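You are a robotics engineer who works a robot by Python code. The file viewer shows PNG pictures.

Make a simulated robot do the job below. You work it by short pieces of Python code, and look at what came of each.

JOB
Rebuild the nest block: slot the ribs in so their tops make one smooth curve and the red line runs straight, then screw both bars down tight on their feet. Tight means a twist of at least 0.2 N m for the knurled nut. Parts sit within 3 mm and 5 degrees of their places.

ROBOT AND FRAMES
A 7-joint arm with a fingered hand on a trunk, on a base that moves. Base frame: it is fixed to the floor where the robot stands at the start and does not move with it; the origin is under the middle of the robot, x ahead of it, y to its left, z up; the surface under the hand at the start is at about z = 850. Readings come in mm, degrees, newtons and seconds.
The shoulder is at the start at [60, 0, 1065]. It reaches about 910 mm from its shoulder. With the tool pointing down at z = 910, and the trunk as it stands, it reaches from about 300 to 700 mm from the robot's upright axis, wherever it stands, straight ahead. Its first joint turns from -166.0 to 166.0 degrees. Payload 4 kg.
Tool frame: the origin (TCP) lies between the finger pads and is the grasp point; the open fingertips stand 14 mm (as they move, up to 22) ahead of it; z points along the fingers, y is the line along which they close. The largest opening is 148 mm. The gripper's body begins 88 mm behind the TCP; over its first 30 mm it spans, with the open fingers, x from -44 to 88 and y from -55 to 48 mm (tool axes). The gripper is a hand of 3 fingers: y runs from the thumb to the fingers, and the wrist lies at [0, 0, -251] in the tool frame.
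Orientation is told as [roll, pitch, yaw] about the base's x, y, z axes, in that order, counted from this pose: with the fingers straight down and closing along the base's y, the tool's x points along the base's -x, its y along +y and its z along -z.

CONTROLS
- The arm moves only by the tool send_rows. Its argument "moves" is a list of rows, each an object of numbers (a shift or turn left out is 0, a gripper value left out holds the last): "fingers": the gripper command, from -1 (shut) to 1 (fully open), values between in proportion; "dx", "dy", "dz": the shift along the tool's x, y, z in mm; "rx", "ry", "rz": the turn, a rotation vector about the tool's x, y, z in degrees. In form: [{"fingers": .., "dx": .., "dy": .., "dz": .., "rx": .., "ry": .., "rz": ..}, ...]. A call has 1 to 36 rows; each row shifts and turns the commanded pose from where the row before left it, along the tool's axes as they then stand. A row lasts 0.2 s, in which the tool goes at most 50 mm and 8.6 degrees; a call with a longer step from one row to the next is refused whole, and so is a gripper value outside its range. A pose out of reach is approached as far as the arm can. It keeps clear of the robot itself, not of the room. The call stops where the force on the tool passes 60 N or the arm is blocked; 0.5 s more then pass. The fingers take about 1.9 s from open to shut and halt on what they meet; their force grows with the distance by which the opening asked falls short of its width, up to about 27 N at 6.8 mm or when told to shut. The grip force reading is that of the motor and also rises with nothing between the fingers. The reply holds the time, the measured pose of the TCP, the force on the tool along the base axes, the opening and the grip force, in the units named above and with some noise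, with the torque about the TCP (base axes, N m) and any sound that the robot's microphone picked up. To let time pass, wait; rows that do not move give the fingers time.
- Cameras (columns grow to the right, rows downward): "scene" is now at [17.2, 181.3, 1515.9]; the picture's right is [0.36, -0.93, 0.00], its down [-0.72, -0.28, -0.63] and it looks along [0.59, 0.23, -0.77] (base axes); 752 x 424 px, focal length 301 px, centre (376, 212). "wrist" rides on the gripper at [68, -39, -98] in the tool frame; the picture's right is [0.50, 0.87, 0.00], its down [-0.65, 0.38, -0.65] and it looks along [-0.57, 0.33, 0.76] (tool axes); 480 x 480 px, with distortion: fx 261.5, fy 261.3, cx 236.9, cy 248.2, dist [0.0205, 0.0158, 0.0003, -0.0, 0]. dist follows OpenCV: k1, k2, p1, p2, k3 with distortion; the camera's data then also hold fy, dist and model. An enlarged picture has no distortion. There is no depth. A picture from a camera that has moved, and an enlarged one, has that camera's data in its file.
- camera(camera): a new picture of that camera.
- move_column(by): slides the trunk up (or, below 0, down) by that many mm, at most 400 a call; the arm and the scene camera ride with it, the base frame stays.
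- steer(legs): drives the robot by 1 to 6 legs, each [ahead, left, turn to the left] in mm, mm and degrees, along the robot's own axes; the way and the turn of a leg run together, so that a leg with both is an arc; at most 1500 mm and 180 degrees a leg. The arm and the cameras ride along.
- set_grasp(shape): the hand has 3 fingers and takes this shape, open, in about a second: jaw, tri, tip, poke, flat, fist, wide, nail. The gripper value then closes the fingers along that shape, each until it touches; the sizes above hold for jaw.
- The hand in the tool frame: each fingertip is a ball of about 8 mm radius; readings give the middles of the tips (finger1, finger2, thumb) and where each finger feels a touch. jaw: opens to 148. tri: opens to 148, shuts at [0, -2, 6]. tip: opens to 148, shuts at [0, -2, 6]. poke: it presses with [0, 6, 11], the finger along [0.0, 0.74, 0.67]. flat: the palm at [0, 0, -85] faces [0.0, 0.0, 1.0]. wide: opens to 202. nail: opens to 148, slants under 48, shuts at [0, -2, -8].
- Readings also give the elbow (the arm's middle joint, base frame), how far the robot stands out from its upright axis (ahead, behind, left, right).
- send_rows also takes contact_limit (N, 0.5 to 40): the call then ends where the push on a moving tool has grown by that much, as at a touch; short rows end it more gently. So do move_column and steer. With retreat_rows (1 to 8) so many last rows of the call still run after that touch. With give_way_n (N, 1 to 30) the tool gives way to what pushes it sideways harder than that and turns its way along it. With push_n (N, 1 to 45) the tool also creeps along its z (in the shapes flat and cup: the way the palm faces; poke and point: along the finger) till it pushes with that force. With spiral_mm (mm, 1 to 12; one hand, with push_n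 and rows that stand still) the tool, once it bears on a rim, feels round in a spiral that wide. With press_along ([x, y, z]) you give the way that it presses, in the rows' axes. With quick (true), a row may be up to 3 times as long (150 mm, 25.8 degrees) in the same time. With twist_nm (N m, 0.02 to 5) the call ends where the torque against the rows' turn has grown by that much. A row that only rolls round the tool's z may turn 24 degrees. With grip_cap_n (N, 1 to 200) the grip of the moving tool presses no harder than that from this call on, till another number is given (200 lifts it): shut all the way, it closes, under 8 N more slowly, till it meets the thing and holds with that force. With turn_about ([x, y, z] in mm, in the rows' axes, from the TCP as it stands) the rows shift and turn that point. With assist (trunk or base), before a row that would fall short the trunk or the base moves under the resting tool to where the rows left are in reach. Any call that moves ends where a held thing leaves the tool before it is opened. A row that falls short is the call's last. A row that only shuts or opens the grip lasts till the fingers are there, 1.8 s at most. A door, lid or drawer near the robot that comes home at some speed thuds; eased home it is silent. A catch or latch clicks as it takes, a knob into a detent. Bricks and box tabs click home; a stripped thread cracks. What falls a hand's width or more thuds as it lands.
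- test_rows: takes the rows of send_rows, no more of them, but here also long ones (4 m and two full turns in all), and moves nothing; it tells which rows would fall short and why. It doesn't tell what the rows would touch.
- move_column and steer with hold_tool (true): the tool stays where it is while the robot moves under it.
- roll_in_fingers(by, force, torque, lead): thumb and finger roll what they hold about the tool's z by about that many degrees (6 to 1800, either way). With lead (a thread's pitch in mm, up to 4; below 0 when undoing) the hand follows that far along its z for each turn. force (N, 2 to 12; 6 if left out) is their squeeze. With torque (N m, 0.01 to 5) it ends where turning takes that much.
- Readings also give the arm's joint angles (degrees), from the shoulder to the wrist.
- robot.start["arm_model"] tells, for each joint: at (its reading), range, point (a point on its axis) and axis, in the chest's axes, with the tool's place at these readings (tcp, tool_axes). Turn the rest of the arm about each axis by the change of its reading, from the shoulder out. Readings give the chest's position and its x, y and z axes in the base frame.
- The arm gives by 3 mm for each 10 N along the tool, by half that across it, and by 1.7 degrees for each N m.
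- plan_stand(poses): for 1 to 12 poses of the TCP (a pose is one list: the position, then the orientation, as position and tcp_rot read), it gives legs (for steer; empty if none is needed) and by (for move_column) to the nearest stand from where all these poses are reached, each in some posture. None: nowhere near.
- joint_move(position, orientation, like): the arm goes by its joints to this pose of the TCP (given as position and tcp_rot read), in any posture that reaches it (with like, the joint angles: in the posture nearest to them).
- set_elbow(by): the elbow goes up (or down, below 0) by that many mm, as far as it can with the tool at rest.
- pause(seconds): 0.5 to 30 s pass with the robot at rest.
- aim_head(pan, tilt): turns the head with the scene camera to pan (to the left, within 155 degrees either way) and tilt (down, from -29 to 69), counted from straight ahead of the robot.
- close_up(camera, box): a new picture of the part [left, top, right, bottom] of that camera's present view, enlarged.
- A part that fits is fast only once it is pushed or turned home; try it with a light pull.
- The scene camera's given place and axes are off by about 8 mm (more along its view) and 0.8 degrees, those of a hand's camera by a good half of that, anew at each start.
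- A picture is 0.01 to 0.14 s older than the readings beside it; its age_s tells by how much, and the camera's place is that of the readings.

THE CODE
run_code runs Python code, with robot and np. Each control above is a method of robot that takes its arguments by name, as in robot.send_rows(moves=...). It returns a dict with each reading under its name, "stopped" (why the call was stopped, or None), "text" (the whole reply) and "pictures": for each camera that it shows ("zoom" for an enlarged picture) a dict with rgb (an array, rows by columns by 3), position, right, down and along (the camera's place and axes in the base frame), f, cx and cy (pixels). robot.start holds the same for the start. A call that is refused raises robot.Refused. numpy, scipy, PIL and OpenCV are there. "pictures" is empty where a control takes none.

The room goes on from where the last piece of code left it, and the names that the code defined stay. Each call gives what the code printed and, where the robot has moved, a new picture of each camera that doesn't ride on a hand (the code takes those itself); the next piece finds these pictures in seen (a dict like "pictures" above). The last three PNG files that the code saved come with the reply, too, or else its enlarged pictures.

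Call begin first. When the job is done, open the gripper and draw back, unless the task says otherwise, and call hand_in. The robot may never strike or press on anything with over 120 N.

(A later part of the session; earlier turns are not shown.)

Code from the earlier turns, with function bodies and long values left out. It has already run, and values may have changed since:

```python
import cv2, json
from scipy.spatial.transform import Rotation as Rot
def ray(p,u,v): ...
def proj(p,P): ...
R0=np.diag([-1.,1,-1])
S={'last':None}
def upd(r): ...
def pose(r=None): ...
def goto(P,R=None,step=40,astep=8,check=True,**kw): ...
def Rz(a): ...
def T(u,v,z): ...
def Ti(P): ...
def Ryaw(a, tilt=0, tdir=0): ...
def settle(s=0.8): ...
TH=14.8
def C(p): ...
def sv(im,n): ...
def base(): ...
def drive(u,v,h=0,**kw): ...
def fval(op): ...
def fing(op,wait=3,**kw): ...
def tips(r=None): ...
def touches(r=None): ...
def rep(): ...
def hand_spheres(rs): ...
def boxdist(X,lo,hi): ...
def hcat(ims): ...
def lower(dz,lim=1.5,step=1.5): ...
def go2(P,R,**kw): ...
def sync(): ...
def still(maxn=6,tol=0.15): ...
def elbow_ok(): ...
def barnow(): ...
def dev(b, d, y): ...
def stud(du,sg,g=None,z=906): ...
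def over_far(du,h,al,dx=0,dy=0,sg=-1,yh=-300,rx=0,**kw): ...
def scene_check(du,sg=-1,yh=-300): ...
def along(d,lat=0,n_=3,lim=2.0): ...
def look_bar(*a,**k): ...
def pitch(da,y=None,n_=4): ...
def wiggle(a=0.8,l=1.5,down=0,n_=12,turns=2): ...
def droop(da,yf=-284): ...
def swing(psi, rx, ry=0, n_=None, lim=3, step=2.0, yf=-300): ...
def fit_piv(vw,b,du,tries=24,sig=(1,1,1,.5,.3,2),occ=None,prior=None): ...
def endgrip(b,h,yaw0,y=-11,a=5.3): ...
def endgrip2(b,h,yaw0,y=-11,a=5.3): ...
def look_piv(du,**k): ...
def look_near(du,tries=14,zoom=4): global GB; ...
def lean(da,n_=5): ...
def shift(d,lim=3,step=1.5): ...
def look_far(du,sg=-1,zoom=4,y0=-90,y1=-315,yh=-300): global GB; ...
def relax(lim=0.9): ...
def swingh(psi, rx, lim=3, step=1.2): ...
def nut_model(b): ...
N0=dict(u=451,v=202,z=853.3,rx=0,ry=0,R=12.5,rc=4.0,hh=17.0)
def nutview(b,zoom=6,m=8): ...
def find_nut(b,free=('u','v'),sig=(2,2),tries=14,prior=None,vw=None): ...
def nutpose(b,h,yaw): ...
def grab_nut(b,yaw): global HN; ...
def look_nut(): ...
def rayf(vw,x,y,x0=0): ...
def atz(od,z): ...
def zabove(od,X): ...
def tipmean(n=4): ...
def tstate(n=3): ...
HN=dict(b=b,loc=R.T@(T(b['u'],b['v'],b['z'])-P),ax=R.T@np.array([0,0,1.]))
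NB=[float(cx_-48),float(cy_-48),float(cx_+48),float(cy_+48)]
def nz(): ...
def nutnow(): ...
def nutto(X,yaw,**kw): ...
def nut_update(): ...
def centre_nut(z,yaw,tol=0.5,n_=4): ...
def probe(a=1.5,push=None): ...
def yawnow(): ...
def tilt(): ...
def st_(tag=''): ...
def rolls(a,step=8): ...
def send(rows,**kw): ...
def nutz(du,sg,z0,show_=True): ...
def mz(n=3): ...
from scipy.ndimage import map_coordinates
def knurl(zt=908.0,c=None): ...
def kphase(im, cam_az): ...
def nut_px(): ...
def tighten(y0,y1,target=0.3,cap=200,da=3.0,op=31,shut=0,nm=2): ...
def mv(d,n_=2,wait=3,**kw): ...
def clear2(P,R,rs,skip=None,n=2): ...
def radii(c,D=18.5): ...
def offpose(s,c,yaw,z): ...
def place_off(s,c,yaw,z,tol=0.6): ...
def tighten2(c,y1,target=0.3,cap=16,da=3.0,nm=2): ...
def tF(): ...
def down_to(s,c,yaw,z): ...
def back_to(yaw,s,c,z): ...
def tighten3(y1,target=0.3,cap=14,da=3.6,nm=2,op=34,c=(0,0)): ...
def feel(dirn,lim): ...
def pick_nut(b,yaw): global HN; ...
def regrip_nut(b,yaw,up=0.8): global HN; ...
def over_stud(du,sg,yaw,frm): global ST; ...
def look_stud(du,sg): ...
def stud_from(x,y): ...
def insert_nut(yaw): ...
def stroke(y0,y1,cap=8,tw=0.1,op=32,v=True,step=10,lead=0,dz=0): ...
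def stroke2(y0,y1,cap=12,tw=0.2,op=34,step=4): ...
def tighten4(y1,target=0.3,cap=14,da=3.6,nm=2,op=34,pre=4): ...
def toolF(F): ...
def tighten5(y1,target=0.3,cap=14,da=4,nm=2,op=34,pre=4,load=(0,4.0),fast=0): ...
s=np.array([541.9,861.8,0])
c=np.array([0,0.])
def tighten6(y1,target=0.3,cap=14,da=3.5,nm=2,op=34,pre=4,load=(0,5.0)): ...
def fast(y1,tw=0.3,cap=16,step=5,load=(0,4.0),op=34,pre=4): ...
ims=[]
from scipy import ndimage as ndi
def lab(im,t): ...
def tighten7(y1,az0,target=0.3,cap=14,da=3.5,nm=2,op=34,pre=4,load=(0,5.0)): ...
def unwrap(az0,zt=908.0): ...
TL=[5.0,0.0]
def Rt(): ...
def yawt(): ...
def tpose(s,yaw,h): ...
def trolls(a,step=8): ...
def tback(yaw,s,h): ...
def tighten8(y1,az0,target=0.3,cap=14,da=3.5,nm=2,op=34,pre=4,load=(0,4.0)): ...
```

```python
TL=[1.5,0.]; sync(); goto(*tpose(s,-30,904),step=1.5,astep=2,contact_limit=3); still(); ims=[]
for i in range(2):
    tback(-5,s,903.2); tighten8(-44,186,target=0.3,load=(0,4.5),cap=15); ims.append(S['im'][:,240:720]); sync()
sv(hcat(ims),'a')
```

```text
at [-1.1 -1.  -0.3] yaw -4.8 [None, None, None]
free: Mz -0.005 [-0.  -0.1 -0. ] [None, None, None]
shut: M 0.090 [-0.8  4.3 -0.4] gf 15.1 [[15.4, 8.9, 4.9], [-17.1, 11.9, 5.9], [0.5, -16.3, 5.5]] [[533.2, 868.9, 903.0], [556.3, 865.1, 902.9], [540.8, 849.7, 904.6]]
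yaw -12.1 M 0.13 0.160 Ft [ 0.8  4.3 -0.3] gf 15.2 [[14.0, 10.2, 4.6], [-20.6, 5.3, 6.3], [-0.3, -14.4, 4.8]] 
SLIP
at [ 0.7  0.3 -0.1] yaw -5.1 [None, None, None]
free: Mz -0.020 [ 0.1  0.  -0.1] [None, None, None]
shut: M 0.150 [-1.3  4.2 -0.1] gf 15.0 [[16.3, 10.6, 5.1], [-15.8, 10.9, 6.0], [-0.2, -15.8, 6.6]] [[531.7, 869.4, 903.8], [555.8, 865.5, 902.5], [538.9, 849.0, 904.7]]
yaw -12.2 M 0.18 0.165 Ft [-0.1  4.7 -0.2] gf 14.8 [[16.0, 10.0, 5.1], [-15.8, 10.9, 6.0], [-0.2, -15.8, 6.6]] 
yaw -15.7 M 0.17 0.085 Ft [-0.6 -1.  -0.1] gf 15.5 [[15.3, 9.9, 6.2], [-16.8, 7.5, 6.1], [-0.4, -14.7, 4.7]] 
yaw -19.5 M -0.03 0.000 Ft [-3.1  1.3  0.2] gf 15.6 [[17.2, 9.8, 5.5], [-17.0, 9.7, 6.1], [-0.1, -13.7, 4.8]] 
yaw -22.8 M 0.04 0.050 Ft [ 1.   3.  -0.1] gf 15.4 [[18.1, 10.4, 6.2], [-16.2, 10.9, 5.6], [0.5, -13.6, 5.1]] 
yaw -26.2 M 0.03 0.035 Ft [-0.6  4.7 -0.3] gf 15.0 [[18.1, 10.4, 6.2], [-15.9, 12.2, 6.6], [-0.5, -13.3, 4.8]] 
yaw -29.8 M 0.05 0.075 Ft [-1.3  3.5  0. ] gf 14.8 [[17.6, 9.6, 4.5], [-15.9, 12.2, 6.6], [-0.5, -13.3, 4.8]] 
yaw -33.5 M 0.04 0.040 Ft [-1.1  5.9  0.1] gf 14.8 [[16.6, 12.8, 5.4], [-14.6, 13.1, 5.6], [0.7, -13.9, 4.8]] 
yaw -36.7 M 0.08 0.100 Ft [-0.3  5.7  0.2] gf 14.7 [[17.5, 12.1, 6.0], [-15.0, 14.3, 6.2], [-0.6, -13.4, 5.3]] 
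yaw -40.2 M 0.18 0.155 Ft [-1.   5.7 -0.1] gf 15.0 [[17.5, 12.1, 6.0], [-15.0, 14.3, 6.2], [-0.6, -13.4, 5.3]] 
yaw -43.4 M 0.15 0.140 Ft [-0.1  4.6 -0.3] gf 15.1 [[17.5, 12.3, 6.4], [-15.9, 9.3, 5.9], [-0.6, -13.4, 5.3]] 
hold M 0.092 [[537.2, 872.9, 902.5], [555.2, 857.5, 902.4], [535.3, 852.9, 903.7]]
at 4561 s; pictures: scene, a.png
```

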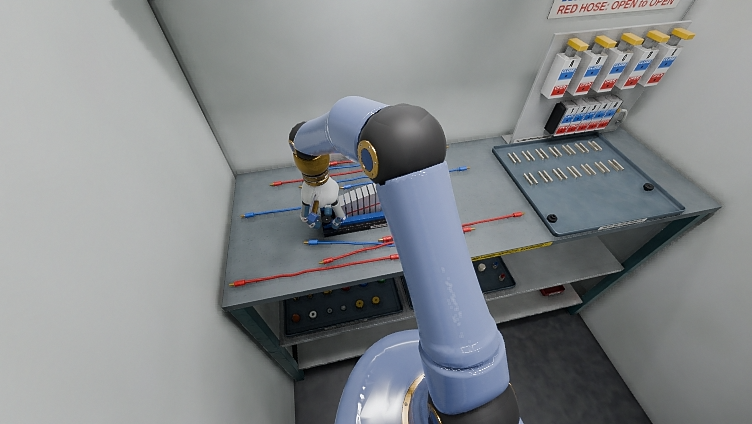

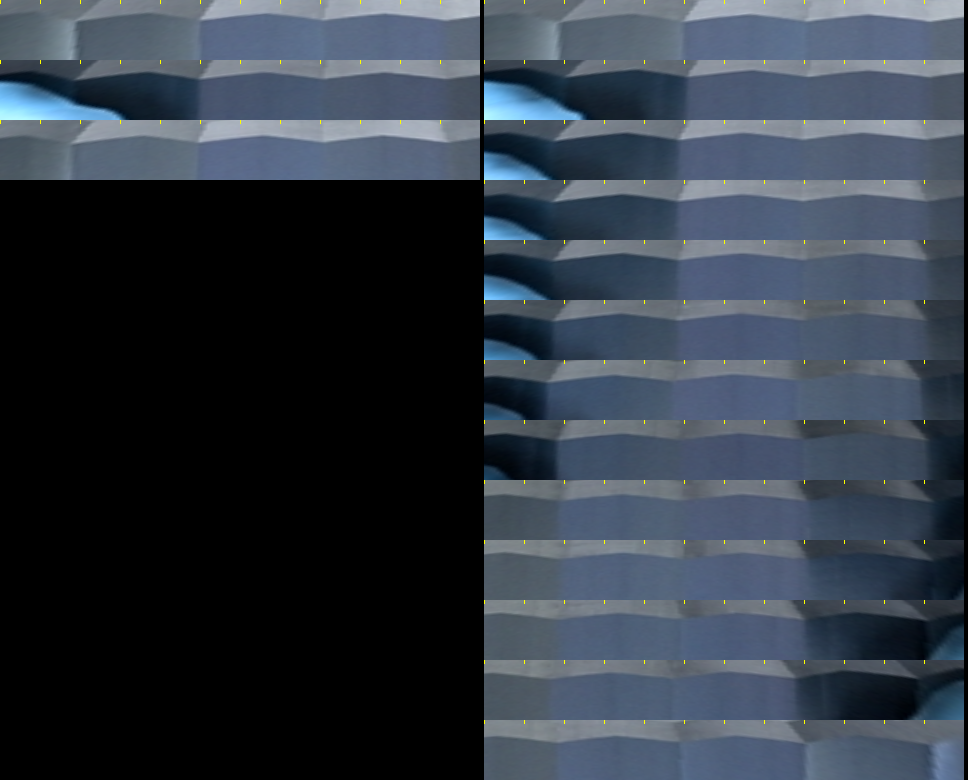

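```python
TL=[0.,0.]; sync(); fing(31,3); goto(*tpose(s,-30,904),step=1.5,astep=2,contact_limit=3); still(); tback(-6,s,903.6)
send([{'dy':1.0}]*9+[{}]*3); print(toolF(Ti(S['last']['mean force'])),touches()); LOG=[]
def logp(tag):
    r=upd(robot.pause(seconds=0.5)); F=Ti(r['mean force']); sync(); tp=Ti(tips())[2]; P,R=pose(); tp=Ti(P+R@np.array([0,-23.2,6])); az=np.degrees(np.arctan2(tp[1]-s[1],tp[0]-s[0]))%360; fa=np.degrees(np.arctan2(F[1],F[0]))%360
    LOG.append((tag,yawnow(),az,np.hypot(tp[0]-s[0],tp[1]-s[1]),fa,np.hypot(F[0],F[1]),F[2])); print(tag,'yaw %.1f az %.1f r %.1f Faz %.1f  d %.1f |F| %.1f Fz %.1f'%(*LOG[-1][1:5],fa-az,*LOG[-1][5:]),[t is not None for t in r.get('touch',[])])
logp('start')
for i in range(15): send([{'rz':2.5}]+[{}],turn_about=[0.,-9.,0.]); logp('cw')
for i in range(15): send([{'rz':-2.5}]+[{}],turn_about=[0.,-9.,0.]); logp('ccw')
send([{'dy':-3.0}]*3+[{}]*2); still(); st_(); print(touches())
```

```text
at [ 0.4 -0.7  0.4] yaw -5.7 [None, None, None]
[ 0.49 -3.47 -0.65] [None, None, [542.0, 849.7, 904.7]]
start yaw -5.8 az 270.3 r 17.4 Faz 257.5  d -12.8 |F| 4.7 Fz 0.8 [False, False, True]
cw yaw -8.6 az 268.7 r 17.5 Faz 263.9  d -4.8 |F| 5.9 Fz 0.2 [False, False, True]
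cw yaw -11.2 az 261.5 r 17.1 Faz 280.9  d 19.4 |F| 6.7 Fz -0.4 [False, False, True]
cw yaw -13.4 az 263.1 r 17.9 Faz 275.2  d 12.1 |F| 7.8 Fz 0.4 [False, False, True]
cw yaw -15.9 az 261.7 r 16.8 Faz 279.3  d 17.6 |F| 8.3 Fz -0.8 [False, False, True]
cw yaw -18.3 az 261.8 r 17.8 Faz 281.4  d 19.5 |F| 7.6 Fz -0.3 [False, False, True]
cw yaw -20.8 az 263.2 r 17.0 Faz 275.8  d 12.7 |F| 7.7 Fz -0.6 [False, False, True]
cw yaw -23.6 az 258.8 r 18.0 Faz 276.0  d 17.2 |F| 8.0 Fz -0.5 [False, False, True]
cw yaw -26.1 az 254.3 r 16.8 Faz 261.0  d 6.7 |F| 7.6 Fz -0.3 [False, False, True]
cw yaw -28.7 az 247.3 r 17.3 Faz 260.5  d 13.3 |F| 7.9 Fz 0.3 [False, False, True]
cw yaw -30.7 az 244.7 r 17.3 Faz 258.1  d 13.4 |F| 7.7 Fz 1.2 [False, False, True]
cw yaw -33.3 az 246.3 r 17.2 Faz 261.5  d 15.2 |F| 7.0 Fz -0.5 [False, False, True]
cw yaw -35.8 az 245.7 r 16.3 Faz 260.7  d 15.0 |F| 7.6 Fz 0.8 [False, False, True]
cw yaw -38.3 az 241.8 r 16.9 Faz 261.7  d 20.0 |F| 7.5 Fz -0.7 [False, False, True]
cw yaw -40.9 az 241.4 r 17.1 Faz 259.1  d 17.7 |F| 8.2 Fz -0.5 [False, False, True]
cw yaw -43.3 az 239.1 r 16.9 Faz 260.4  d 21.3 |F| 8.8 Fz 0.5 [False, False, True]
ccw yaw -41.0 az 240.2 r 16.8 Faz 263.7  d 23.5 |F| 8.2 Fz 0.5 [False, False, True]
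ccw yaw -38.4 az 239.5 r 17.6 Faz 246.6  d 7.1 |F| 7.7 Fz 0.6 [False, False, True]
ccw yaw -35.9 az 245.9 r 16.8 Faz 253.5  d 7.6 |F| 7.5 Fz -0.3 [False, False, True]
ccw yaw -33.5 az 242.8 r 17.2 Faz 250.0  d 7.2 |F| 6.4 Fz 0.4 [False, False, True]
ccw yaw -31.0 az 244.7 r 18.2 Faz 247.8  d 3.1 |F| 7.2 Fz 0.7 [False, False, True]
ccw yaw -28.4 az 245.4 r 17.1 Faz 237.6  d -7.8 |F| 7.5 Fz 0.8 [False, False, True]
ccw yaw -26.0 az 247.1 r 17.4 Faz 236.1  d -11.0 |F| 7.2 Fz 0.5 [False, False, True]
ccw yaw -23.7 az 249.8 r 17.5 Faz 234.7  d -15.2 |F| 8.3 Fz 0.9 [False, False, True]
ccw yaw -21.3 az 246.5 r 16.6 Faz 226.3  d -20.3 |F| 7.5 Fz -0.0 [False, False, True]
ccw yaw -18.6 az 250.3 r 18.6 Faz 229.0  d -21.2 |F| 7.6 Fz 1.1 [False, False, True]
ccw yaw -16.3 az 253.5 r 16.7 Faz 227.4  d -26.2 |F| 8.2 Fz -0.3 [False, False, True]
ccw yaw -14.1 az 255.0 r 16.7 Faz 226.0  d -29.0 |F| 7.8 Fz -0.9 [False, False, True]
ccw yaw -11.1 az 260.3 r 17.2 Faz 240.4  d -19.8 |F| 8.9 Fz 0.0 [False, False, True]
ccw yaw -8.8 az 264.6 r 17.9 Faz 246.9  d -17.7 |F| 7.3 Fz 0.2 [False, False, True]
ccw yaw -6.0 az 265.4 r 17.5 Faz 252.0  d -13.3 |F| 7.3 Fz -0.2 [False, False, True]
 yaw -5.9 P [542.1 861.5 910.2] F [ 0.1  0.1 -0.1] Mz -0.03 op 30.9 gf 0.0 
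[None, None, None]
at 4608 s; pictures: scene
```

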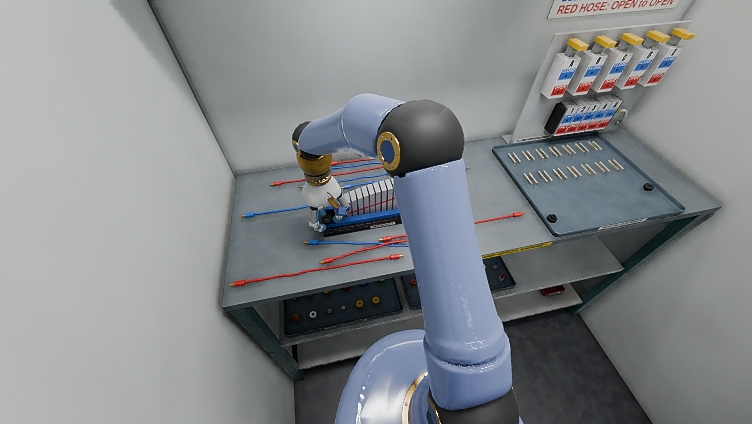

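```python
def kph(im,xc):
    g=cv2.GaussianBlur(im[4:40].astype(float).mean(2),(0,0),sigmaX=3,sigmaY=1); G=np.abs(np.diff(g,axis=0)); xs=np.arange(int(xc)-180,int(xc)+180); xs=xs[(xs>=0)&(xs<960)]
    W=G[:,xs]**4; y=(W*np.arange(len(G))[:,None]).sum(0)/W.sum(0); y=y-np.polyval(np.polyfit(xs,y,2),xs); z=(y*np.exp(2j*np.pi*xs/120)).sum()
    return np.angle(z)/2/np.pi*15
def tighten9(y1,az0,target=0.3,cap=20,da=2.5,nm=2,op=34,maxslip=99):
    M0,F0=mz(2); print('free: Mz %.3f'%M0,F0.round(1),touches()); strips=[]; K=[]; y0=yawnow()
    def shot(t):
        im=unwrap(az0); k=kph(im,480+8*(210+yawnow()-az0)); K.append(k if not K else K[-1]+(k-K[-1]+7.5)%15-7.5); strips.append(lab(im,t)); return K[0]-K[-1]
    shot('free'); send([{'fingers':-1}]+[{}]*3,grip_cap_n=6); send([{}]*5,grip_cap_n=cap); M,F=mz(2); r=S['last']; t0=np.array(r['fingertips']); print('shut: M %.3f'%M,toolF(F).round(1),'gf',r['gripper_force'],r['fingertips'],'nut %.1f'%shot('%.2f'%M)); Ms=[]; ok=True
    while yawnow()-da>y1-1:
        r=send(rolls(da,da/2+.01)+[{}]); d=np.abs(np.array(r['fingertips'])-t0).max()
        if d>4.5: print('SLIP',r['fingertips']); ok=False; break
        M,F=mz(nm); q=S['last']; Ms.append((nm*M+r['torque'][2])/(nm+1))
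        if np.abs(np.array(q['fingertips'])-t0).max()>4.5 or np.linalg.norm(F)>12: print('SLIP',q['fingertips']); ok=False; break
        nr=shot('%.2f'%Ms[-1]); sl=y0-yawnow()-nr
        print('yaw %.1f'%yawnow(),'M %.3f'%Ms[-1],'nut %.1f slip %.1f'%(nr,sl),'Ft',toolF(F).round(1),'gf',q['gripper_force'],q['fingertips'],[l for l in (r['text']+q['text']).split('\n') if 'sound' in l or 'crack' in l] or '')
        if (len(Ms)>1 and np.mean(Ms[-2:])>target) or Ms[-1]>target+0.04 or sl>maxslip: break
    if ok: print('hold M %.3f'%mz(4)[0],touches())
    send([{'fingers':fval(op)}]+[{}]*4); print('nut turned %.1f'%shot('free')); S['im']=np.vstack(strips); return ok,Ms
fing(34,2); tback(-23.5,s,903.5); tighten9(-44,180,target=0.3,maxslip=12); sv(S['im'],'a')
```

```text
at [-0.9  0.2 -0.6] yaw -23.6 [None, None, None]
free: Mz 0.000 [ 0.  -0.   0.2] [None, None, None]
shut: M -0.065 [ 1.   1.1 -0.3] gf 20.1 [[14.9, 9.3, 6.2], [-16.4, 9.5, 5.1], [0.3, -16.7, 5.3]] nut -0.7
yaw -26.1 M -0.020 nut -1.1 slip 3.8 Ft [ 0.3 -0.1 -0.2] gf 20.1 [[15.9, 7.2, 5.8], [-16.7, 9.4, 4.8], [0.3, -16.7, 5.3]] 
yaw -28.3 M 0.017 nut -1.3 slip 6.2 Ft [ 0.2 -0.8  0.2] gf 20.1 [[15.9, 7.2, 5.8], [-15.1, 10.2, 4.6], [0.3, -16.7, 5.3]] 
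yaw -30.9 M 0.117 nut -1.4 slip 8.9 Ft [ 0.3 -0.7 -0.2] gf 19.8 [[15.4, 7.8, 6.0], [-15.1, 10.2, 4.6], [0.3, -16.7, 5.3]] 
yaw -33.0 M 0.190 nut -0.8 slip 10.4 Ft [ 0.2 -1.  -0.1] gf 19.5 [[15.4, 7.8, 6.0], [-15.1, 10.2, 4.6], [0.3, -16.7, 5.3]] 
yaw -35.6 M 0.233 nut 0.2 slip 12.0 Ft [ 1.  -1.   0.1] gf 20.3 [[14.3, 9.5, 6.0], [-16.2, 9.4, 4.9], [0.3, -16.7, 5.3]] 
yaw -38.0 M 0.247 nut 2.5 slip 12.1 Ft [1.  0.3 0.1] gf 20.2 [[14.0, 8.7, 6.5], [-16.5, 9.1, 5.2], [0.3, -16.7, 5.3]] 
hold M 0.208 [[538.6, 874.9, 903.4], [555.4, 860.4, 903.2], [535.5, 854.1, 903.5]]
nut turned 6.9
at 4631 s; pictures: scene, a.png
```

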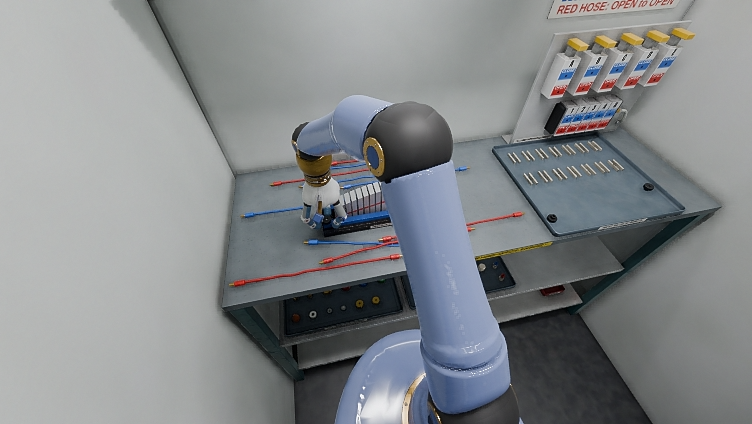

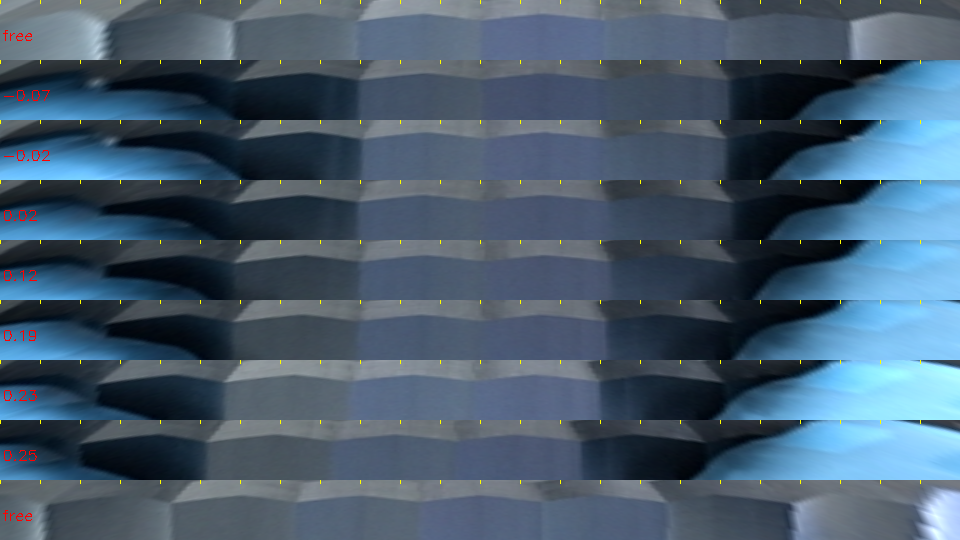

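```python
sync(); tback(-4,s,903.5); tighten9(-44,186,target=0.3,maxslip=13,da=3); sv(S['im'],'a')
```

```text
at [ 0.7 -0.5 -0.4] yaw -4.3 [None, None, [543.6, 834.3, 894.3]]
free: Mz -0.025 [ 0.  -0.1  0.3] [None, None, None]
shut: M -0.005 [-0.5 -1.1 -0.2] gf 13.5 [[14.3, 9.2, 4.9], [-15.3, 8.5, 5.9], [-0.2, -17.2, 5.7]] nut -0.0
yaw -6.9 M 0.020 nut -0.1 slip 2.8 Ft [ 0.2 -0.7  0. ] gf 14.1 [[16.2, 8.5, 4.8], [-15.6, 8.9, 5.9], [-0.2, -17.2, 5.7]] 
yaw -10.1 M 0.093 nut 0.1 slip 5.8 Ft [-0.6 -0.7 -0.3] gf 20.0 [[16.2, 8.5, 4.8], [-14.0, 9.0, 6.1], [-0.2, -17.2, 5.7]] 
yaw -12.9 M 0.183 nut 1.4 slip 7.3 Ft [ 0.  -0.2  0. ] gf 19.7 [[16.2, 8.5, 4.8], [-15.4, 9.0, 6.4], [-0.2, -17.2, 5.7]] 
yaw -15.7 M 0.213 nut 2.6 slip 8.9 Ft [-0.6 -0.8  0.2] gf 20.0 [[14.5, 9.9, 5.7], [-16.0, 7.5, 5.3], [-0.2, -17.2, 5.7]] 
yaw -18.8 M 0.253 nut 8.1 slip 6.5 Ft [ 0.1 -1.2  0.1] gf 20.0 [[14.5, 9.9, 5.7], [-16.0, 7.5, 5.3], [-0.1, -17.3, 4.4]] 
yaw -21.5 M 0.237 nut 9.0 slip 8.3 Ft [ 0.3 -0.8 -0.2] gf 20.1 [[14.6, 7.4, 4.8], [-15.9, 8.2, 5.6], [-0.1, -17.3, 4.4]] 
yaw -24.9 M 0.263 nut 12.5 slip 8.2 Ft [-1.7 -0.7  0.1] gf 20.3 [[14.6, 9.6, 4.4], [-15.9, 8.2, 5.6], [0.5, -17.4, 5.3]] 
yaw -27.6 M 0.270 nut 15.2 slip 8.2 Ft [ 0.5 -0.6  0.2] gf 20.2 [[14.6, 9.6, 4.4], [-15.9, 8.2, 5.6], [0.5, -17.4, 5.3]] 
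yaw -30.8 M 0.193 nut 19.7 slip 6.9 Ft [ 0.2 -0.5 -0.3] gf 20.5 [[14.6, 9.6, 4.4], [-16.2, 7.4, 5.6], [0.5, -17.4, 5.3]] 
yaw -33.8 M 0.193 nut 21.7 slip 7.9 Ft [-0.2 -0.6 -0.2] gf 20.0 [[14.6, 9.6, 4.4], [-14.9, 8.8, 6.4], [0.5, -17.4, 5.3]] 
yaw -36.8 M 0.147 nut 24.8 slip 7.8 Ft [ 0.8 -0.6 -0. ] gf 20.0 [[14.6, 9.6, 4.4], [-14.9, 8.8, 6.4], [0.5, -17.4, 5.3]] 
yaw -39.6 M 0.163 nut 27.2 slip 8.2 Ft [ 0.3 -1.1  0.1] gf 19.8 [[14.6, 9.6, 4.4], [-14.9, 8.8, 6.4], [0.5, -17.4, 5.3]] 
yaw -42.8 M 0.163 nut 30.4 slip 8.2 Ft [-0.  -0.9 -0.5] gf 20.8 [[14.6, 9.6, 4.4], [-14.9, 8.8, 6.4], [0.5, -17.4, 5.3]] 
hold M 0.165 [[539.0, 875.7, 903.6], [554.7, 859.3, 903.4], [533.8, 854.8, 903.2]]
nut turned 31.0
at 4667 s; pictures: scene, a.png
```

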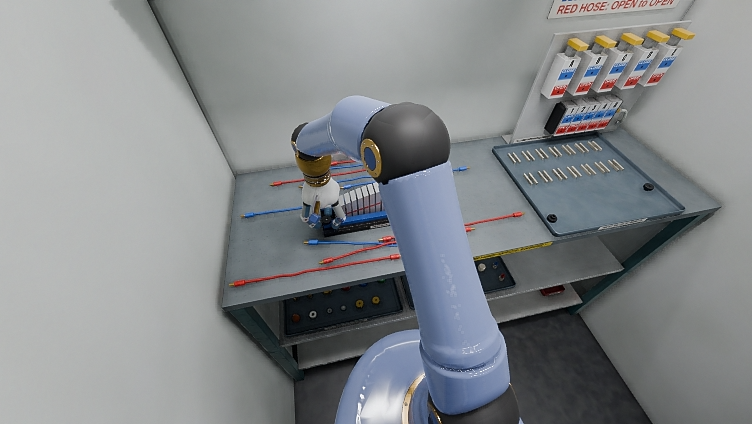

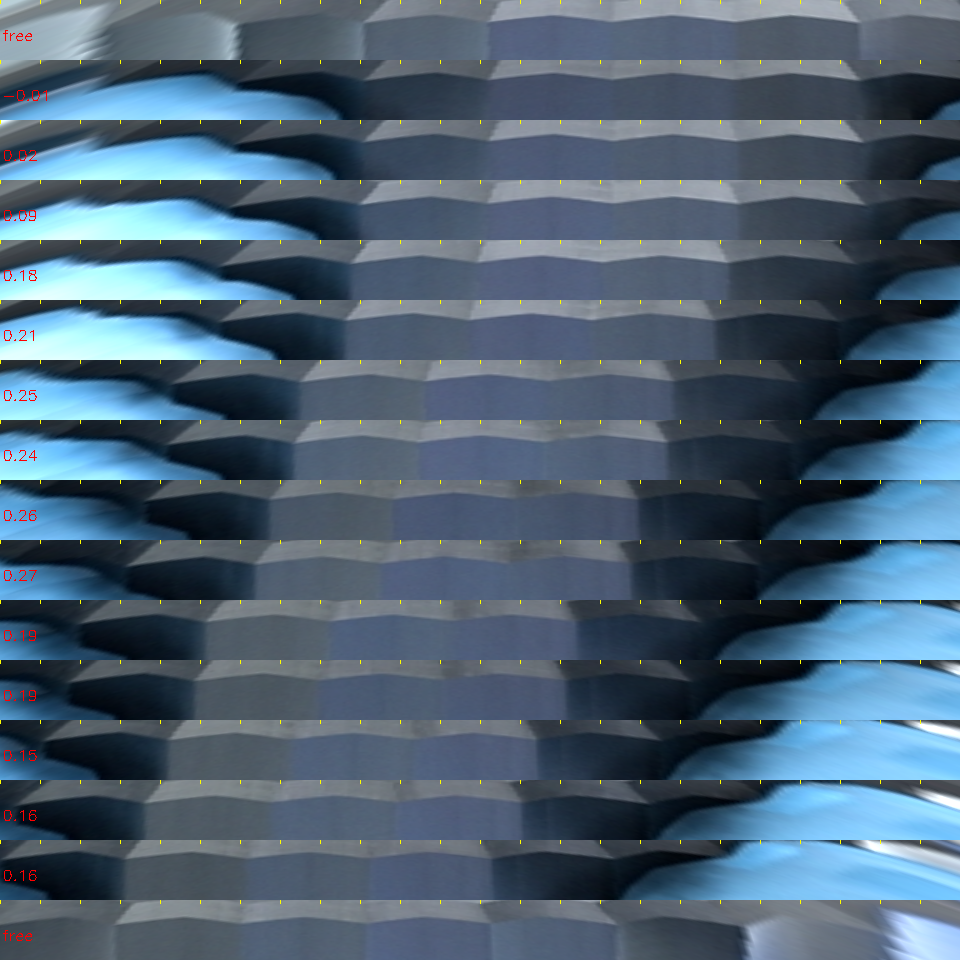

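```python
KNOWN={'t','position','tcp_rot','force','mean force','torque','opening','gripper_force','shape','fingertips','touch','joint angles','elbow','trunk travel left (down, up)','robot x, y, heading','stands out','chest position','chest axes','head pan, tilt',"joints allow a turn about the tool's z of"}
def upd(r):
    S['last']=r
    for l in r.get('text','').split('\n'):
        if l.split(':')[0] not in KNOWN and not l.startswith('stopped') and l.strip(): print('  >>',l[:200])
    return r
print(S['last'].keys())
sync(); tback(-5,s,903.9); tighten9(-44,186,target=0.3,maxslip=13,da=3); sv(S['im'],'a')
```

```text
dict_keys(['stopped', 'text', 't', 'position', 'tcp_rot', 'force', 'mean force', 'torque', 'opening', 'gripper_force', 'shape', 'fingertips', 'joint angles', 'elbow', "joints allow a turn about the tool's z of", 'trunk travel left (down, up)', 'robot x, y, heading', 'stands out', 'chest position', 'chest axes', 'head pan, tilt', 'pictures'])
at [-1.1  0.9  0.5] yaw -5.1 [None, None, None]
free: Mz -0.015 [0.  0.1 0. ] [None, None, None]
shut: M -0.010 [-1.  -1.1  0.1] gf 14.3 [[14.0, 9.0, 5.0], [-15.8, 9.6, 5.8], [-0.4, -17.9, 5.8]] nut 0.2
yaw -8.1 M -0.003 nut 0.3 slip 2.8 Ft [ 0.3 -0.7  0.3] gf 14.2 [[15.5, 7.5, 4.3], [-15.5, 9.6, 6.2], [-0.4, -17.9, 5.8]] 
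yaw -10.7 M 0.093 nut 0.5 slip 5.2 Ft [-0.5 -0.9  0.2] gf 20.3 [[15.5, 7.5, 4.3], [-15.5, 9.6, 6.2], [-0.4, -17.9, 5.8]] 
yaw -13.5 M 0.187 nut 0.2 slip 8.3 Ft [-0.5 -0.5  0.4] gf 20.1 [[15.5, 7.5, 4.3], [-15.5, 8.9, 6.1], [-0.4, -17.9, 5.8]] 
yaw -16.5 M 0.307 nut 0.6 slip 10.9 Ft [-2.7 -0.9 -0.1] gf 20.1 [[15.5, 7.5, 4.3], [-15.5, 8.9, 6.1], [-0.4, -17.9, 5.8]] 
yaw -19.2 M 0.330 nut 0.7 slip 13.5 Ft [-1.8 -0.9  0.5] gf 19.6 [[15.5, 7.5, 4.3], [-15.5, 8.9, 6.1], [-0.4, -17.9, 5.8]] 
hold M 0.307 [[534.5, 873.4, 905.1], [556.2, 864.8, 904.3], [537.2, 851.2, 904.2]]
nut turned 0.8
at 4691 s; pictures: scene, a.png
```

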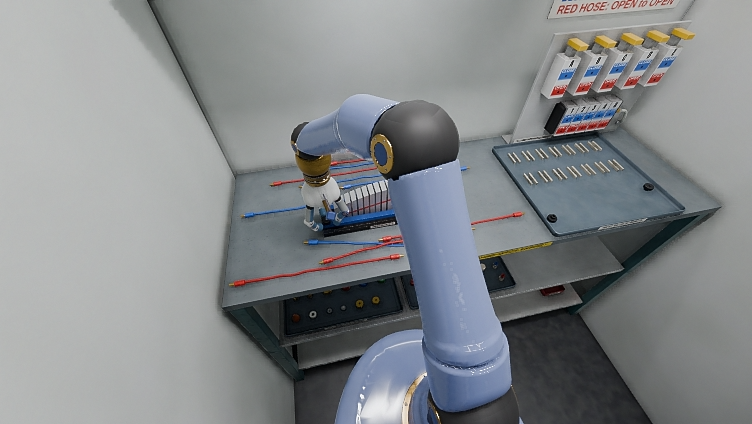

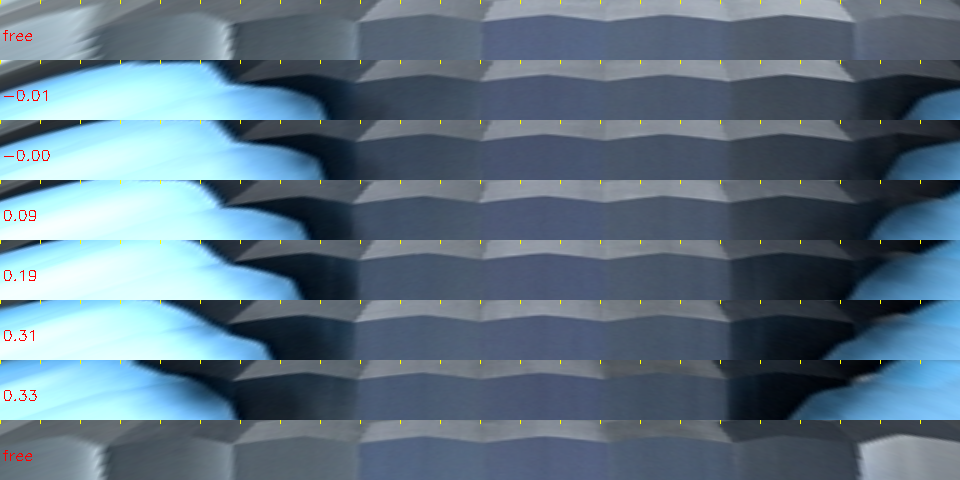

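```python
sync(); print(touches())
goto(T(541.8,862,911),Ryaw(-28),step=2,astep=5,contact_limit=4); goto(T(541.8,862,950),Ryaw(-28),step=5,contact_limit=4); go2(T(465,840,960),Ryaw(-30)); go2(T(465,690,960),Ryaw(-30))
drive(0,100); print(base(),Ti(pose()[0]))
N4={**N0,'u':497,'v':-126}; fing(36,3,grip_cap_n=6)
P,R=nutpose(N4,90,-30); go2((P+pose()[0])/2,R); print(elbow_ok()); go2(P,R); print(elbow_ok())
P,R=nutpose(N4,50,-30); go2(P,R); print(elbow_ok()); N4=find_nut(N4); sv(hcat([S['im'],S['wp']['rgb'][::-1,::-1]]),'a')
```

```text
[None, None, None]
(array([ -3.46, 105.9 ]), -1.8000000000000007) [463.2   89.76 959.4 ]
[ 205.36   47.93 1370.1 ]
[ 229.57    0.99 1341.7 ]
[ 244.25   -9.2  1329.  ]
{'u': 497.58, 'v': -124.38, 'z': 853.3, 'rx': 0.0, 'ry': 0.0, 'R': 12.65, 'rc': 3.3, 'med': 0.87, 'n': 71.0, 'N': 122.0, 'sc': 43.72}
at 4712 s; pictures: scene, a.png
```

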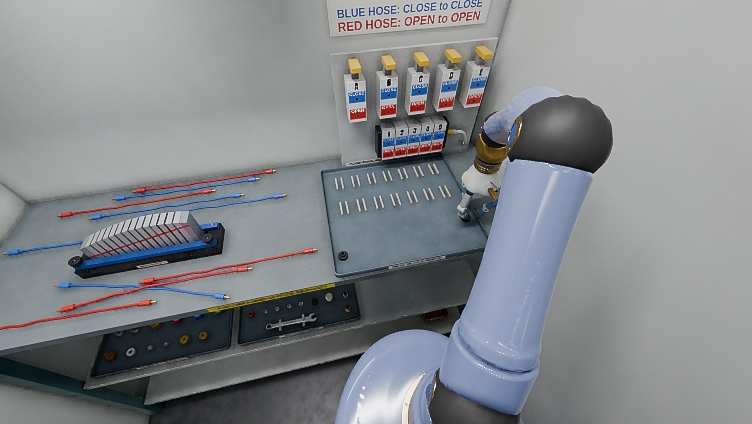

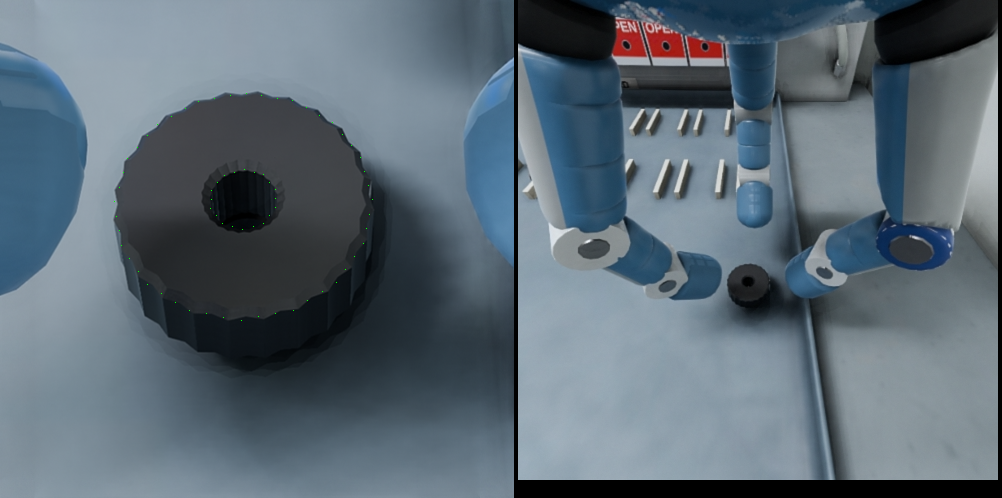

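```python
def pick_nut(b,yaw,up=0.6):
    global HN
    R=Ryaw(yaw); off=R@np.array([0.5,-1.2,0])
    P,_=nutpose(b,24,yaw); go2(P-off,R,vmax=8); b=find_nut(b,sig=(1,1),tries=8)
    P,_=nutpose(b,13.5,yaw); r=goto(P-off,R,step=2,contact_limit=2); b=find_nut(b,sig=(1,1),tries=8)
    if r['stopped']: print(touches()); raise RuntimeError('touch')
    lower(7,lim=1.2,step=0.8); print(touches()); b=find_nut(b,sig=(1,1),tries=8)
    e=T(b['u'],b['v'],0)-off-pose()[0]; e[2]=up; print('centre err',Ti(e),'z',pose()[0][2],touches())
    goto(pose()[0]+e,R,step=1.5,contact_limit=3); still(); print(pose()[0][2],touches())
    fing(10,6,grip_cap_n=6); settle(0.8); still(); tstate()
    if not S['last'].get('touch') or not all(S['last']['touch']): raise RuntimeError('no grip')
    b=find_nut(b,sig=(1,1),tries=10); P,R=pose(); HN=dict(b=b,loc=R.T@(T(b['u'],b['v'],b['z'])-P),ax=np.array([0,0,-1.])); print(HN['loc']); ims=[nz()]
    goto(P+[0,0,4],R,step=2); settle(2); tstate(); ims.append(nz()); S['im']=hcat(ims)
for y in (-50,-60,-70):
    P,R=nutpose(N4,10,y); sp=hand_spheres([25]*3); X=Ti(P+sp[:,:3]@R.T); print(y,(boxdist(X,[380,-162,850],[750,-153,869.5])-sp[:,3]).min())
fing(34,3); P,R=nutpose(N4,50,-60); go2(P,R); pick_nut(N4,-60); sv(S['im'],'a')
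```

```text
-50 -3.4121751973526653
-60 1.2548678413759813
-70 -3.4121751973526653
{'u': 496.1, 'v': -123.0, 'z': 853.3, 'rx': 0.0, 'ry': 0.0, 'R': 12.65, 'rc': 3.3, 'med': 0.65, 'n': 78.0, 'N': 123.0, 'sc': 43.94}
{'u': 495.98, 'v': -122.46, 'z': 853.3, 'rx': 0.0, 'ry': 0.0, 'R': 12.65, 'rc': 3.3, 'med': 1.24, 'n': 56.0, 'N': 128.0, 'sc': 41.31}
lowered 4.7 stop stopped in row 6: the force on the tool changed by as much as was asked; the commanded pose now lies on the row's line, as far along as the tool got F [0.64 0.04 0.7 ]
[None, None, [475.1, -137.0, 853.1]]
{'u': 496.02, 'v': -122.26, 'z': 853.3, 'rx': 0.0, 'ry': 0.0, 'R': 12.65, 'rc': 3.3, 'med': 1.13, 'n': 55.0, 'N': 127.0, 'sc': 41.03}
centre err [ 0.17 -0.8   0.6 ] z 869.897 [None, None, [474.1, -136.3, 854.2]]
870.533 [None, None, None]
t 4730.4 op 22.6 gf 6.0 tips [[17.0, 9.5, 4.5], [-16.2, 8.9, 5.6], [0.0, -17.4, 6.1]] touch [[11.9, 6.4, 5.3], [-10.3, 5.9, 6.1], [-0.3, -12.0, 5.9]]
{'u': 495.15, 'v': -121.71, 'z': 853.3, 'rx': 0.0, 'ry': 0.0, 'R': 12.65, 'rc': 3.3, 'med': 0.99, 'n': 61.0, 'N': 121.0, 'sc': 39.72}
[ 1.16 -1.3  17.13]
t 4735.0 op 23.0 gf 6.2 tips [[17.0, 9.5, 4.5], [-15.4, 8.8, 4.8], [0.0, -17.4, 6.1]] touch [[12.2, 5.9, 5.0], [-10.9, 6.3, 4.8], [-0.2, -12.3, 6.0]]
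at 4735 s; pictures: scene, a.png
```

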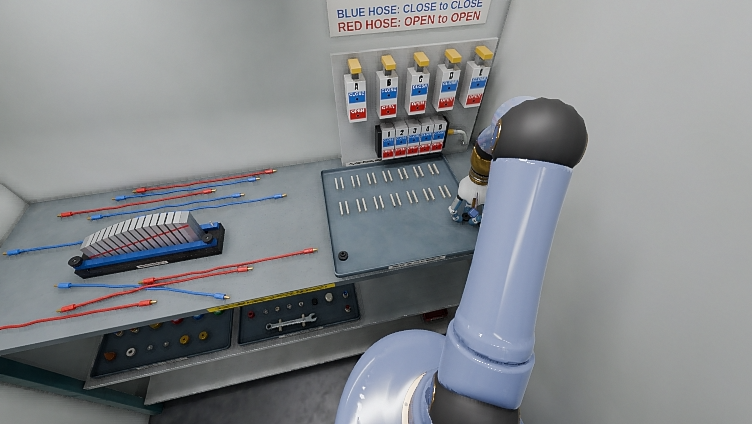

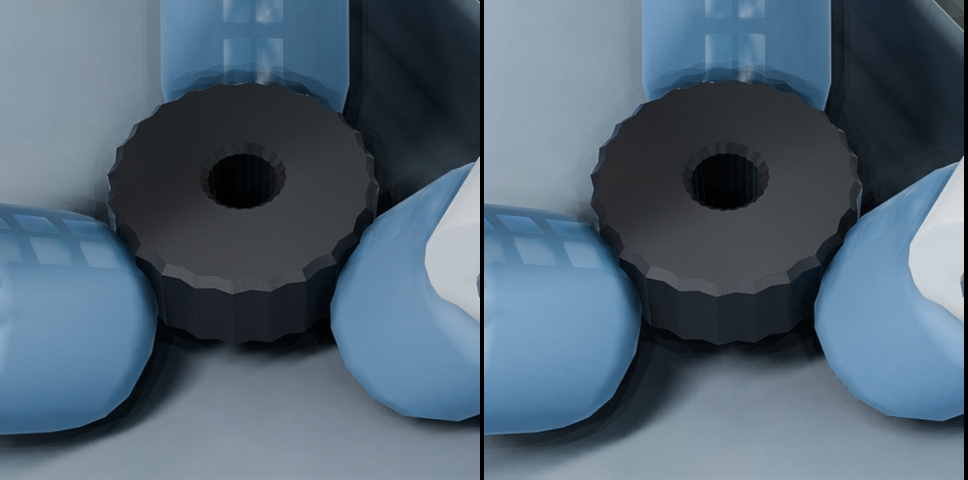

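```python
r=send([{'dz':-8},{'dz':8},{'dz':-8},{'dz':8}]); settle(8); tstate(); im0=nz()
P,R=pose(); go2(P+[0,0,25],R,vmax=5); go2(T(480,-60,912),R,vmax=8); go2(T(462,60,914),Ryaw(-85),vmax=10); still(); tstate(); sv(hcat([im0,nz()]),'a')
NUTS=[(-27,1),(-27,-1)]
for sg in (-1,1):
  for y in range(-120,-55,5):
    print(sg,y,[[x for x in clear2(T(*stud(27,sg,z=z_)),Ryaw(y),[r_]*3,(27,sg),n=5) if 'bar' not in x[1]][0] for z_,r_ in ((923,19),(909.5,19),(909.5,23),(909.5,25))])
```

```text
t 4745.8 op 24.7 gf 5.9 tips [[17.0, 9.5, 4.5], [-15.4, 8.8, 4.8], [-0.6, -18.1, 4.9]] touch [[11.8, 6.1, 5.0], [-11.1, 6.0, 5.1], [0.5, -12.2, 4.9]]
t 4758.6 op 25.2 gf 6.2 tips [[16.5, 9.2, 4.8], [-16.0, 8.1, 4.7], [0.5, -18.4, 5.0]] touch [[12.2, 6.1, 4.9], [-10.4, 6.1, 4.9], [0.1, -12.6, 5.3]]
-1 -120 [(-14.4, 'endR', 20), (-14.4, 'endR', 20), (-12.1, 'endR', 20), (-12.1, 'endR', 21)]
-1 -115 [(-10.5, 'endR', 20), (-10.5, 'endR', 20), (-9.8, 'endR', 20), (-8.9, 'endR', 20)]
-1 -110 [(-6.2, 'endR', 20), (-6.2, 'endR', 20), (-5.7, 'endR', 20), (-5.3, 'endR', 20)]
-1 -105 [(-1.7, 'endR', 20), (-1.7, 'endR', 20), (-1.3, 'endR', 20), (-0.9, 'endR', 20)]
-1 -100 [(2.7, 'endR', 20), (2.7, 'endR', 20), (0.1, 'nut-27,-1', 22), (-1.4, 'nut-27,-1', 22)]
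-1 -95 [(7.1, 'endR', 20), (2.1, 'nut-27,-1', 21), (-0.8, 'nut-27,-1', 22), (-2.4, 'nut-27,-1', 22)]
-1 -90 [(10.0, 'nut-27,-1', 22), (1.8, 'nut-27,-1', 21), (-1.2, 'nut-27,-1', 22), (-2.7, 'nut-27,-1', 22)]
-1 -85 [(9.5, 'endR', 2), (2.0, 'nut-27,-1', 21), (-1.0, 'nut-27,-1', 22), (-2.5, 'nut-27,-1', 22)]
-1 -80 [(7.6, 'endR', 2), (2.6, 'nut-27,-1', 21), (-0.2, 'nut-27,-1', 22), (-1.7, 'nut-27,-1', 22)]
-1 -75 [(5.7, 'endR', 2), (3.6, 'nut-27,-1', 21), (1.1, 'nut-27,-1', 22), (-0.3, 'nut-27,-1', 22)]
-1 -70 [(3.8, 'endR', 2), (3.8, 'endR', 2), (2.8, 'nut-27,-1', 22), (1.6, 'nut-27,-1', 22)]
-1 -65 [(1.2, 'b2', 0), (1.2, 'b2', 0), (1.5, 'b2', 0), (1.7, 'b2', 0)]
-1 -60 [(-3.2, 'b2', 0), (-3.2, 'b2', 0), (-3.2, 'b2', 0), (-2.9, 'b2', 0)]
1 -120 [(-1.1, 'endL', 11), (-3.4, 'b4', 10), (-4.3, 'b4', 10), (-4.5, 'b4', 10)]
1 -115 [(1.5, 'endL', 12), (0.7, 'b4', 10), (0.3, 'b4', 10), (0.3, 'b4', 10)]
1 -110 [(3.4, 'endL', 12), (3.4, 'endL', 12), (3.4, 'nut-27,1', 22), (2.3, 'nut-27,1', 22)]
1 -105 [(5.3, 'endL', 12), (4.0, 'nut-27,1', 21), (1.5, 'nut-27,1', 22), (0.2, 'nut-27,1', 22)]
1 -100 [(7.2, 'endL', 12), (2.8, 'nut-27,1', 21), (0.1, 'nut-27,1', 22), (-1.4, 'nut-27,1', 22)]
1 -95 [(9.1, 'endL', 12), (2.1, 'nut-27,1', 21), (-0.8, 'nut-27,1', 22), (-2.4, 'nut-27,1', 22)]
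1 -90 [(10.0, 'nut-27,1', 22), (1.8, 'nut-27,1', 21), (-1.2, 'nut-27,1', 22), (-2.7, 'nut-27,1', 22)]
1 -85 [(10.1, 'nut-27,1', 22), (2.0, 'nut-27,1', 21), (-1.0, 'nut-27,1', 22), (-2.5, 'nut-27,1', 22)]
1 -80 [(7.0, 'endL', 21), (2.6, 'nut-27,1', 21), (-0.2, 'nut-27,1', 22), (-1.7, 'nut-27,1', 22)]
1 -75 [(3.8, 'endL', 21), (1.8, 'endL', 21), (1.1, 'endL', 21), (-0.3, 'nut-27,1', 22)]
1 -70 [(0.6, 'endL', 21), (-2.0, 'endL', 21), (-3.0, 'endL', 21), (-3.2, 'endL', 21)]
1 -65 [(-2.3, 'endL', 21), (-5.5, 'endL', 21), (-6.6, 'endL', 21), (-7.1, 'endL', 21)]
1 -60 [(-5.1, 'endL', 21), (-8.2, 'endL', 21), (-9.8, 'endL', 21), (-10.6, 'endL', 21)]
at 4759 s; pictures: scene, a.png
```

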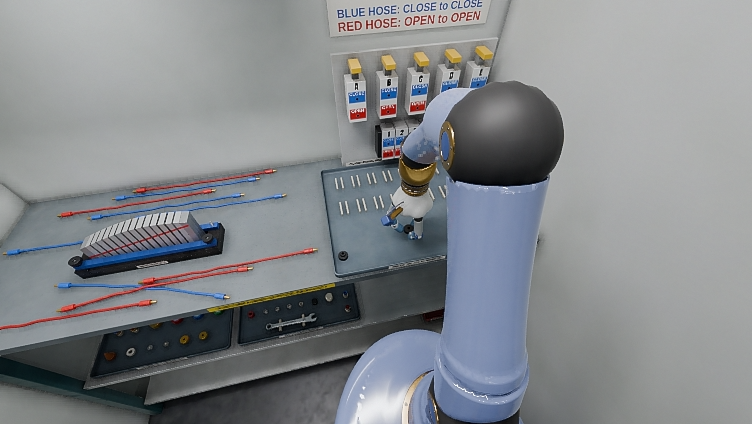

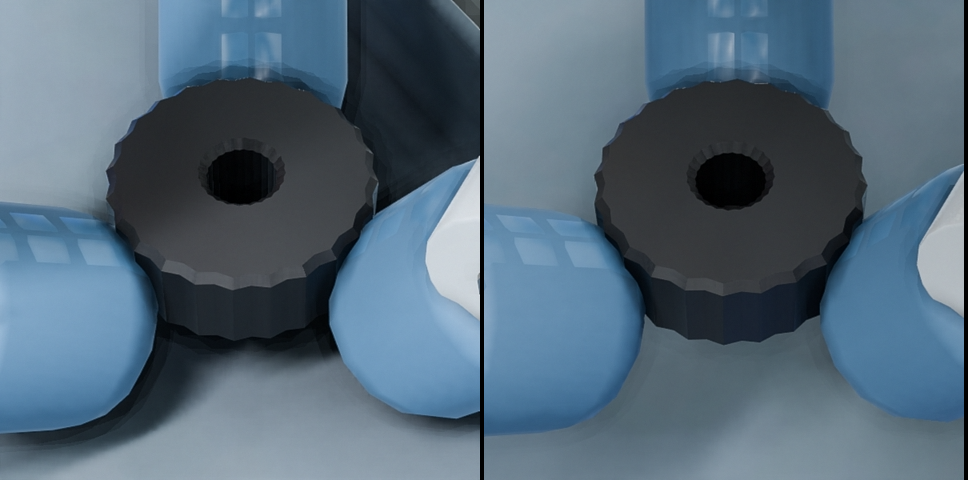

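```python
go2(T(462,80,914),Ryaw(-25),amax=6); go2(T(462,80,914),Ryaw(35),amax=6); print(S['last']['joint angles'])
drive(10,500); print(base(),Ti(pose()[0])); still(); tstate()
HN['loc']=np.array([0.7,-0.8,17.0])
go2(T(500,490,945),Ryaw(35),vmax=10); go2(T(600,495,945),Ryaw(35),vmax=10); print(S['last']['joint angles'])
print([clear2(T(602,v_,943),Ryaw(35),[19]*3,(27,-1),n=1) for v_ in (500,520,540,563)])
over_stud(27,-1,35,(2,-30))
```

```text
[21.3, 21.4, 22.7, 115.8, -11.2, 45.0, -118.9]
(array([ 12.8 , 506.85]), -1.700000000000001) [474.1  476.71 914.5 ]
t 4772.7 op 24.3 gf 6.3 tips [[16.8, 9.2, 5.0], [-15.0, 9.5, 5.4], [0.3, -18.3, 4.8]] touch [[11.9, 6.3, 5.2], [-10.7, 6.7, 5.2], [-0.1, -11.9, 5.1]]
[13.6, 37.1, 21.8, 83.4, -14.6, 61.9, -116.0]
[[(42.1, 'endR', 10)], [(29.5, 'endR', 10)], [(20.3, 'endR', 11)], [(11.8, 'endR', 12)]]
{'u': 596.83, 'v': 562.94, 'z': 927.28, 'rx': 0.18, 'ry': 0.25, 'R': 12.65, 'rc': 3.3, 'med': 0.81, 'n': 70.0, 'N': 122.0, 'sc': 41.38}
jump [-0.57 -1.59  1.59] loc [ 2.08 -1.77 15.41]
906 302.79255292099884 296.6472200016542
891.3 303.65480923879625 370.13534398714734
[596.76 562.99 927.28] [599.66 563.27 906.  ]
at 4785 s; pictures: scene, a.png, b.png
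```

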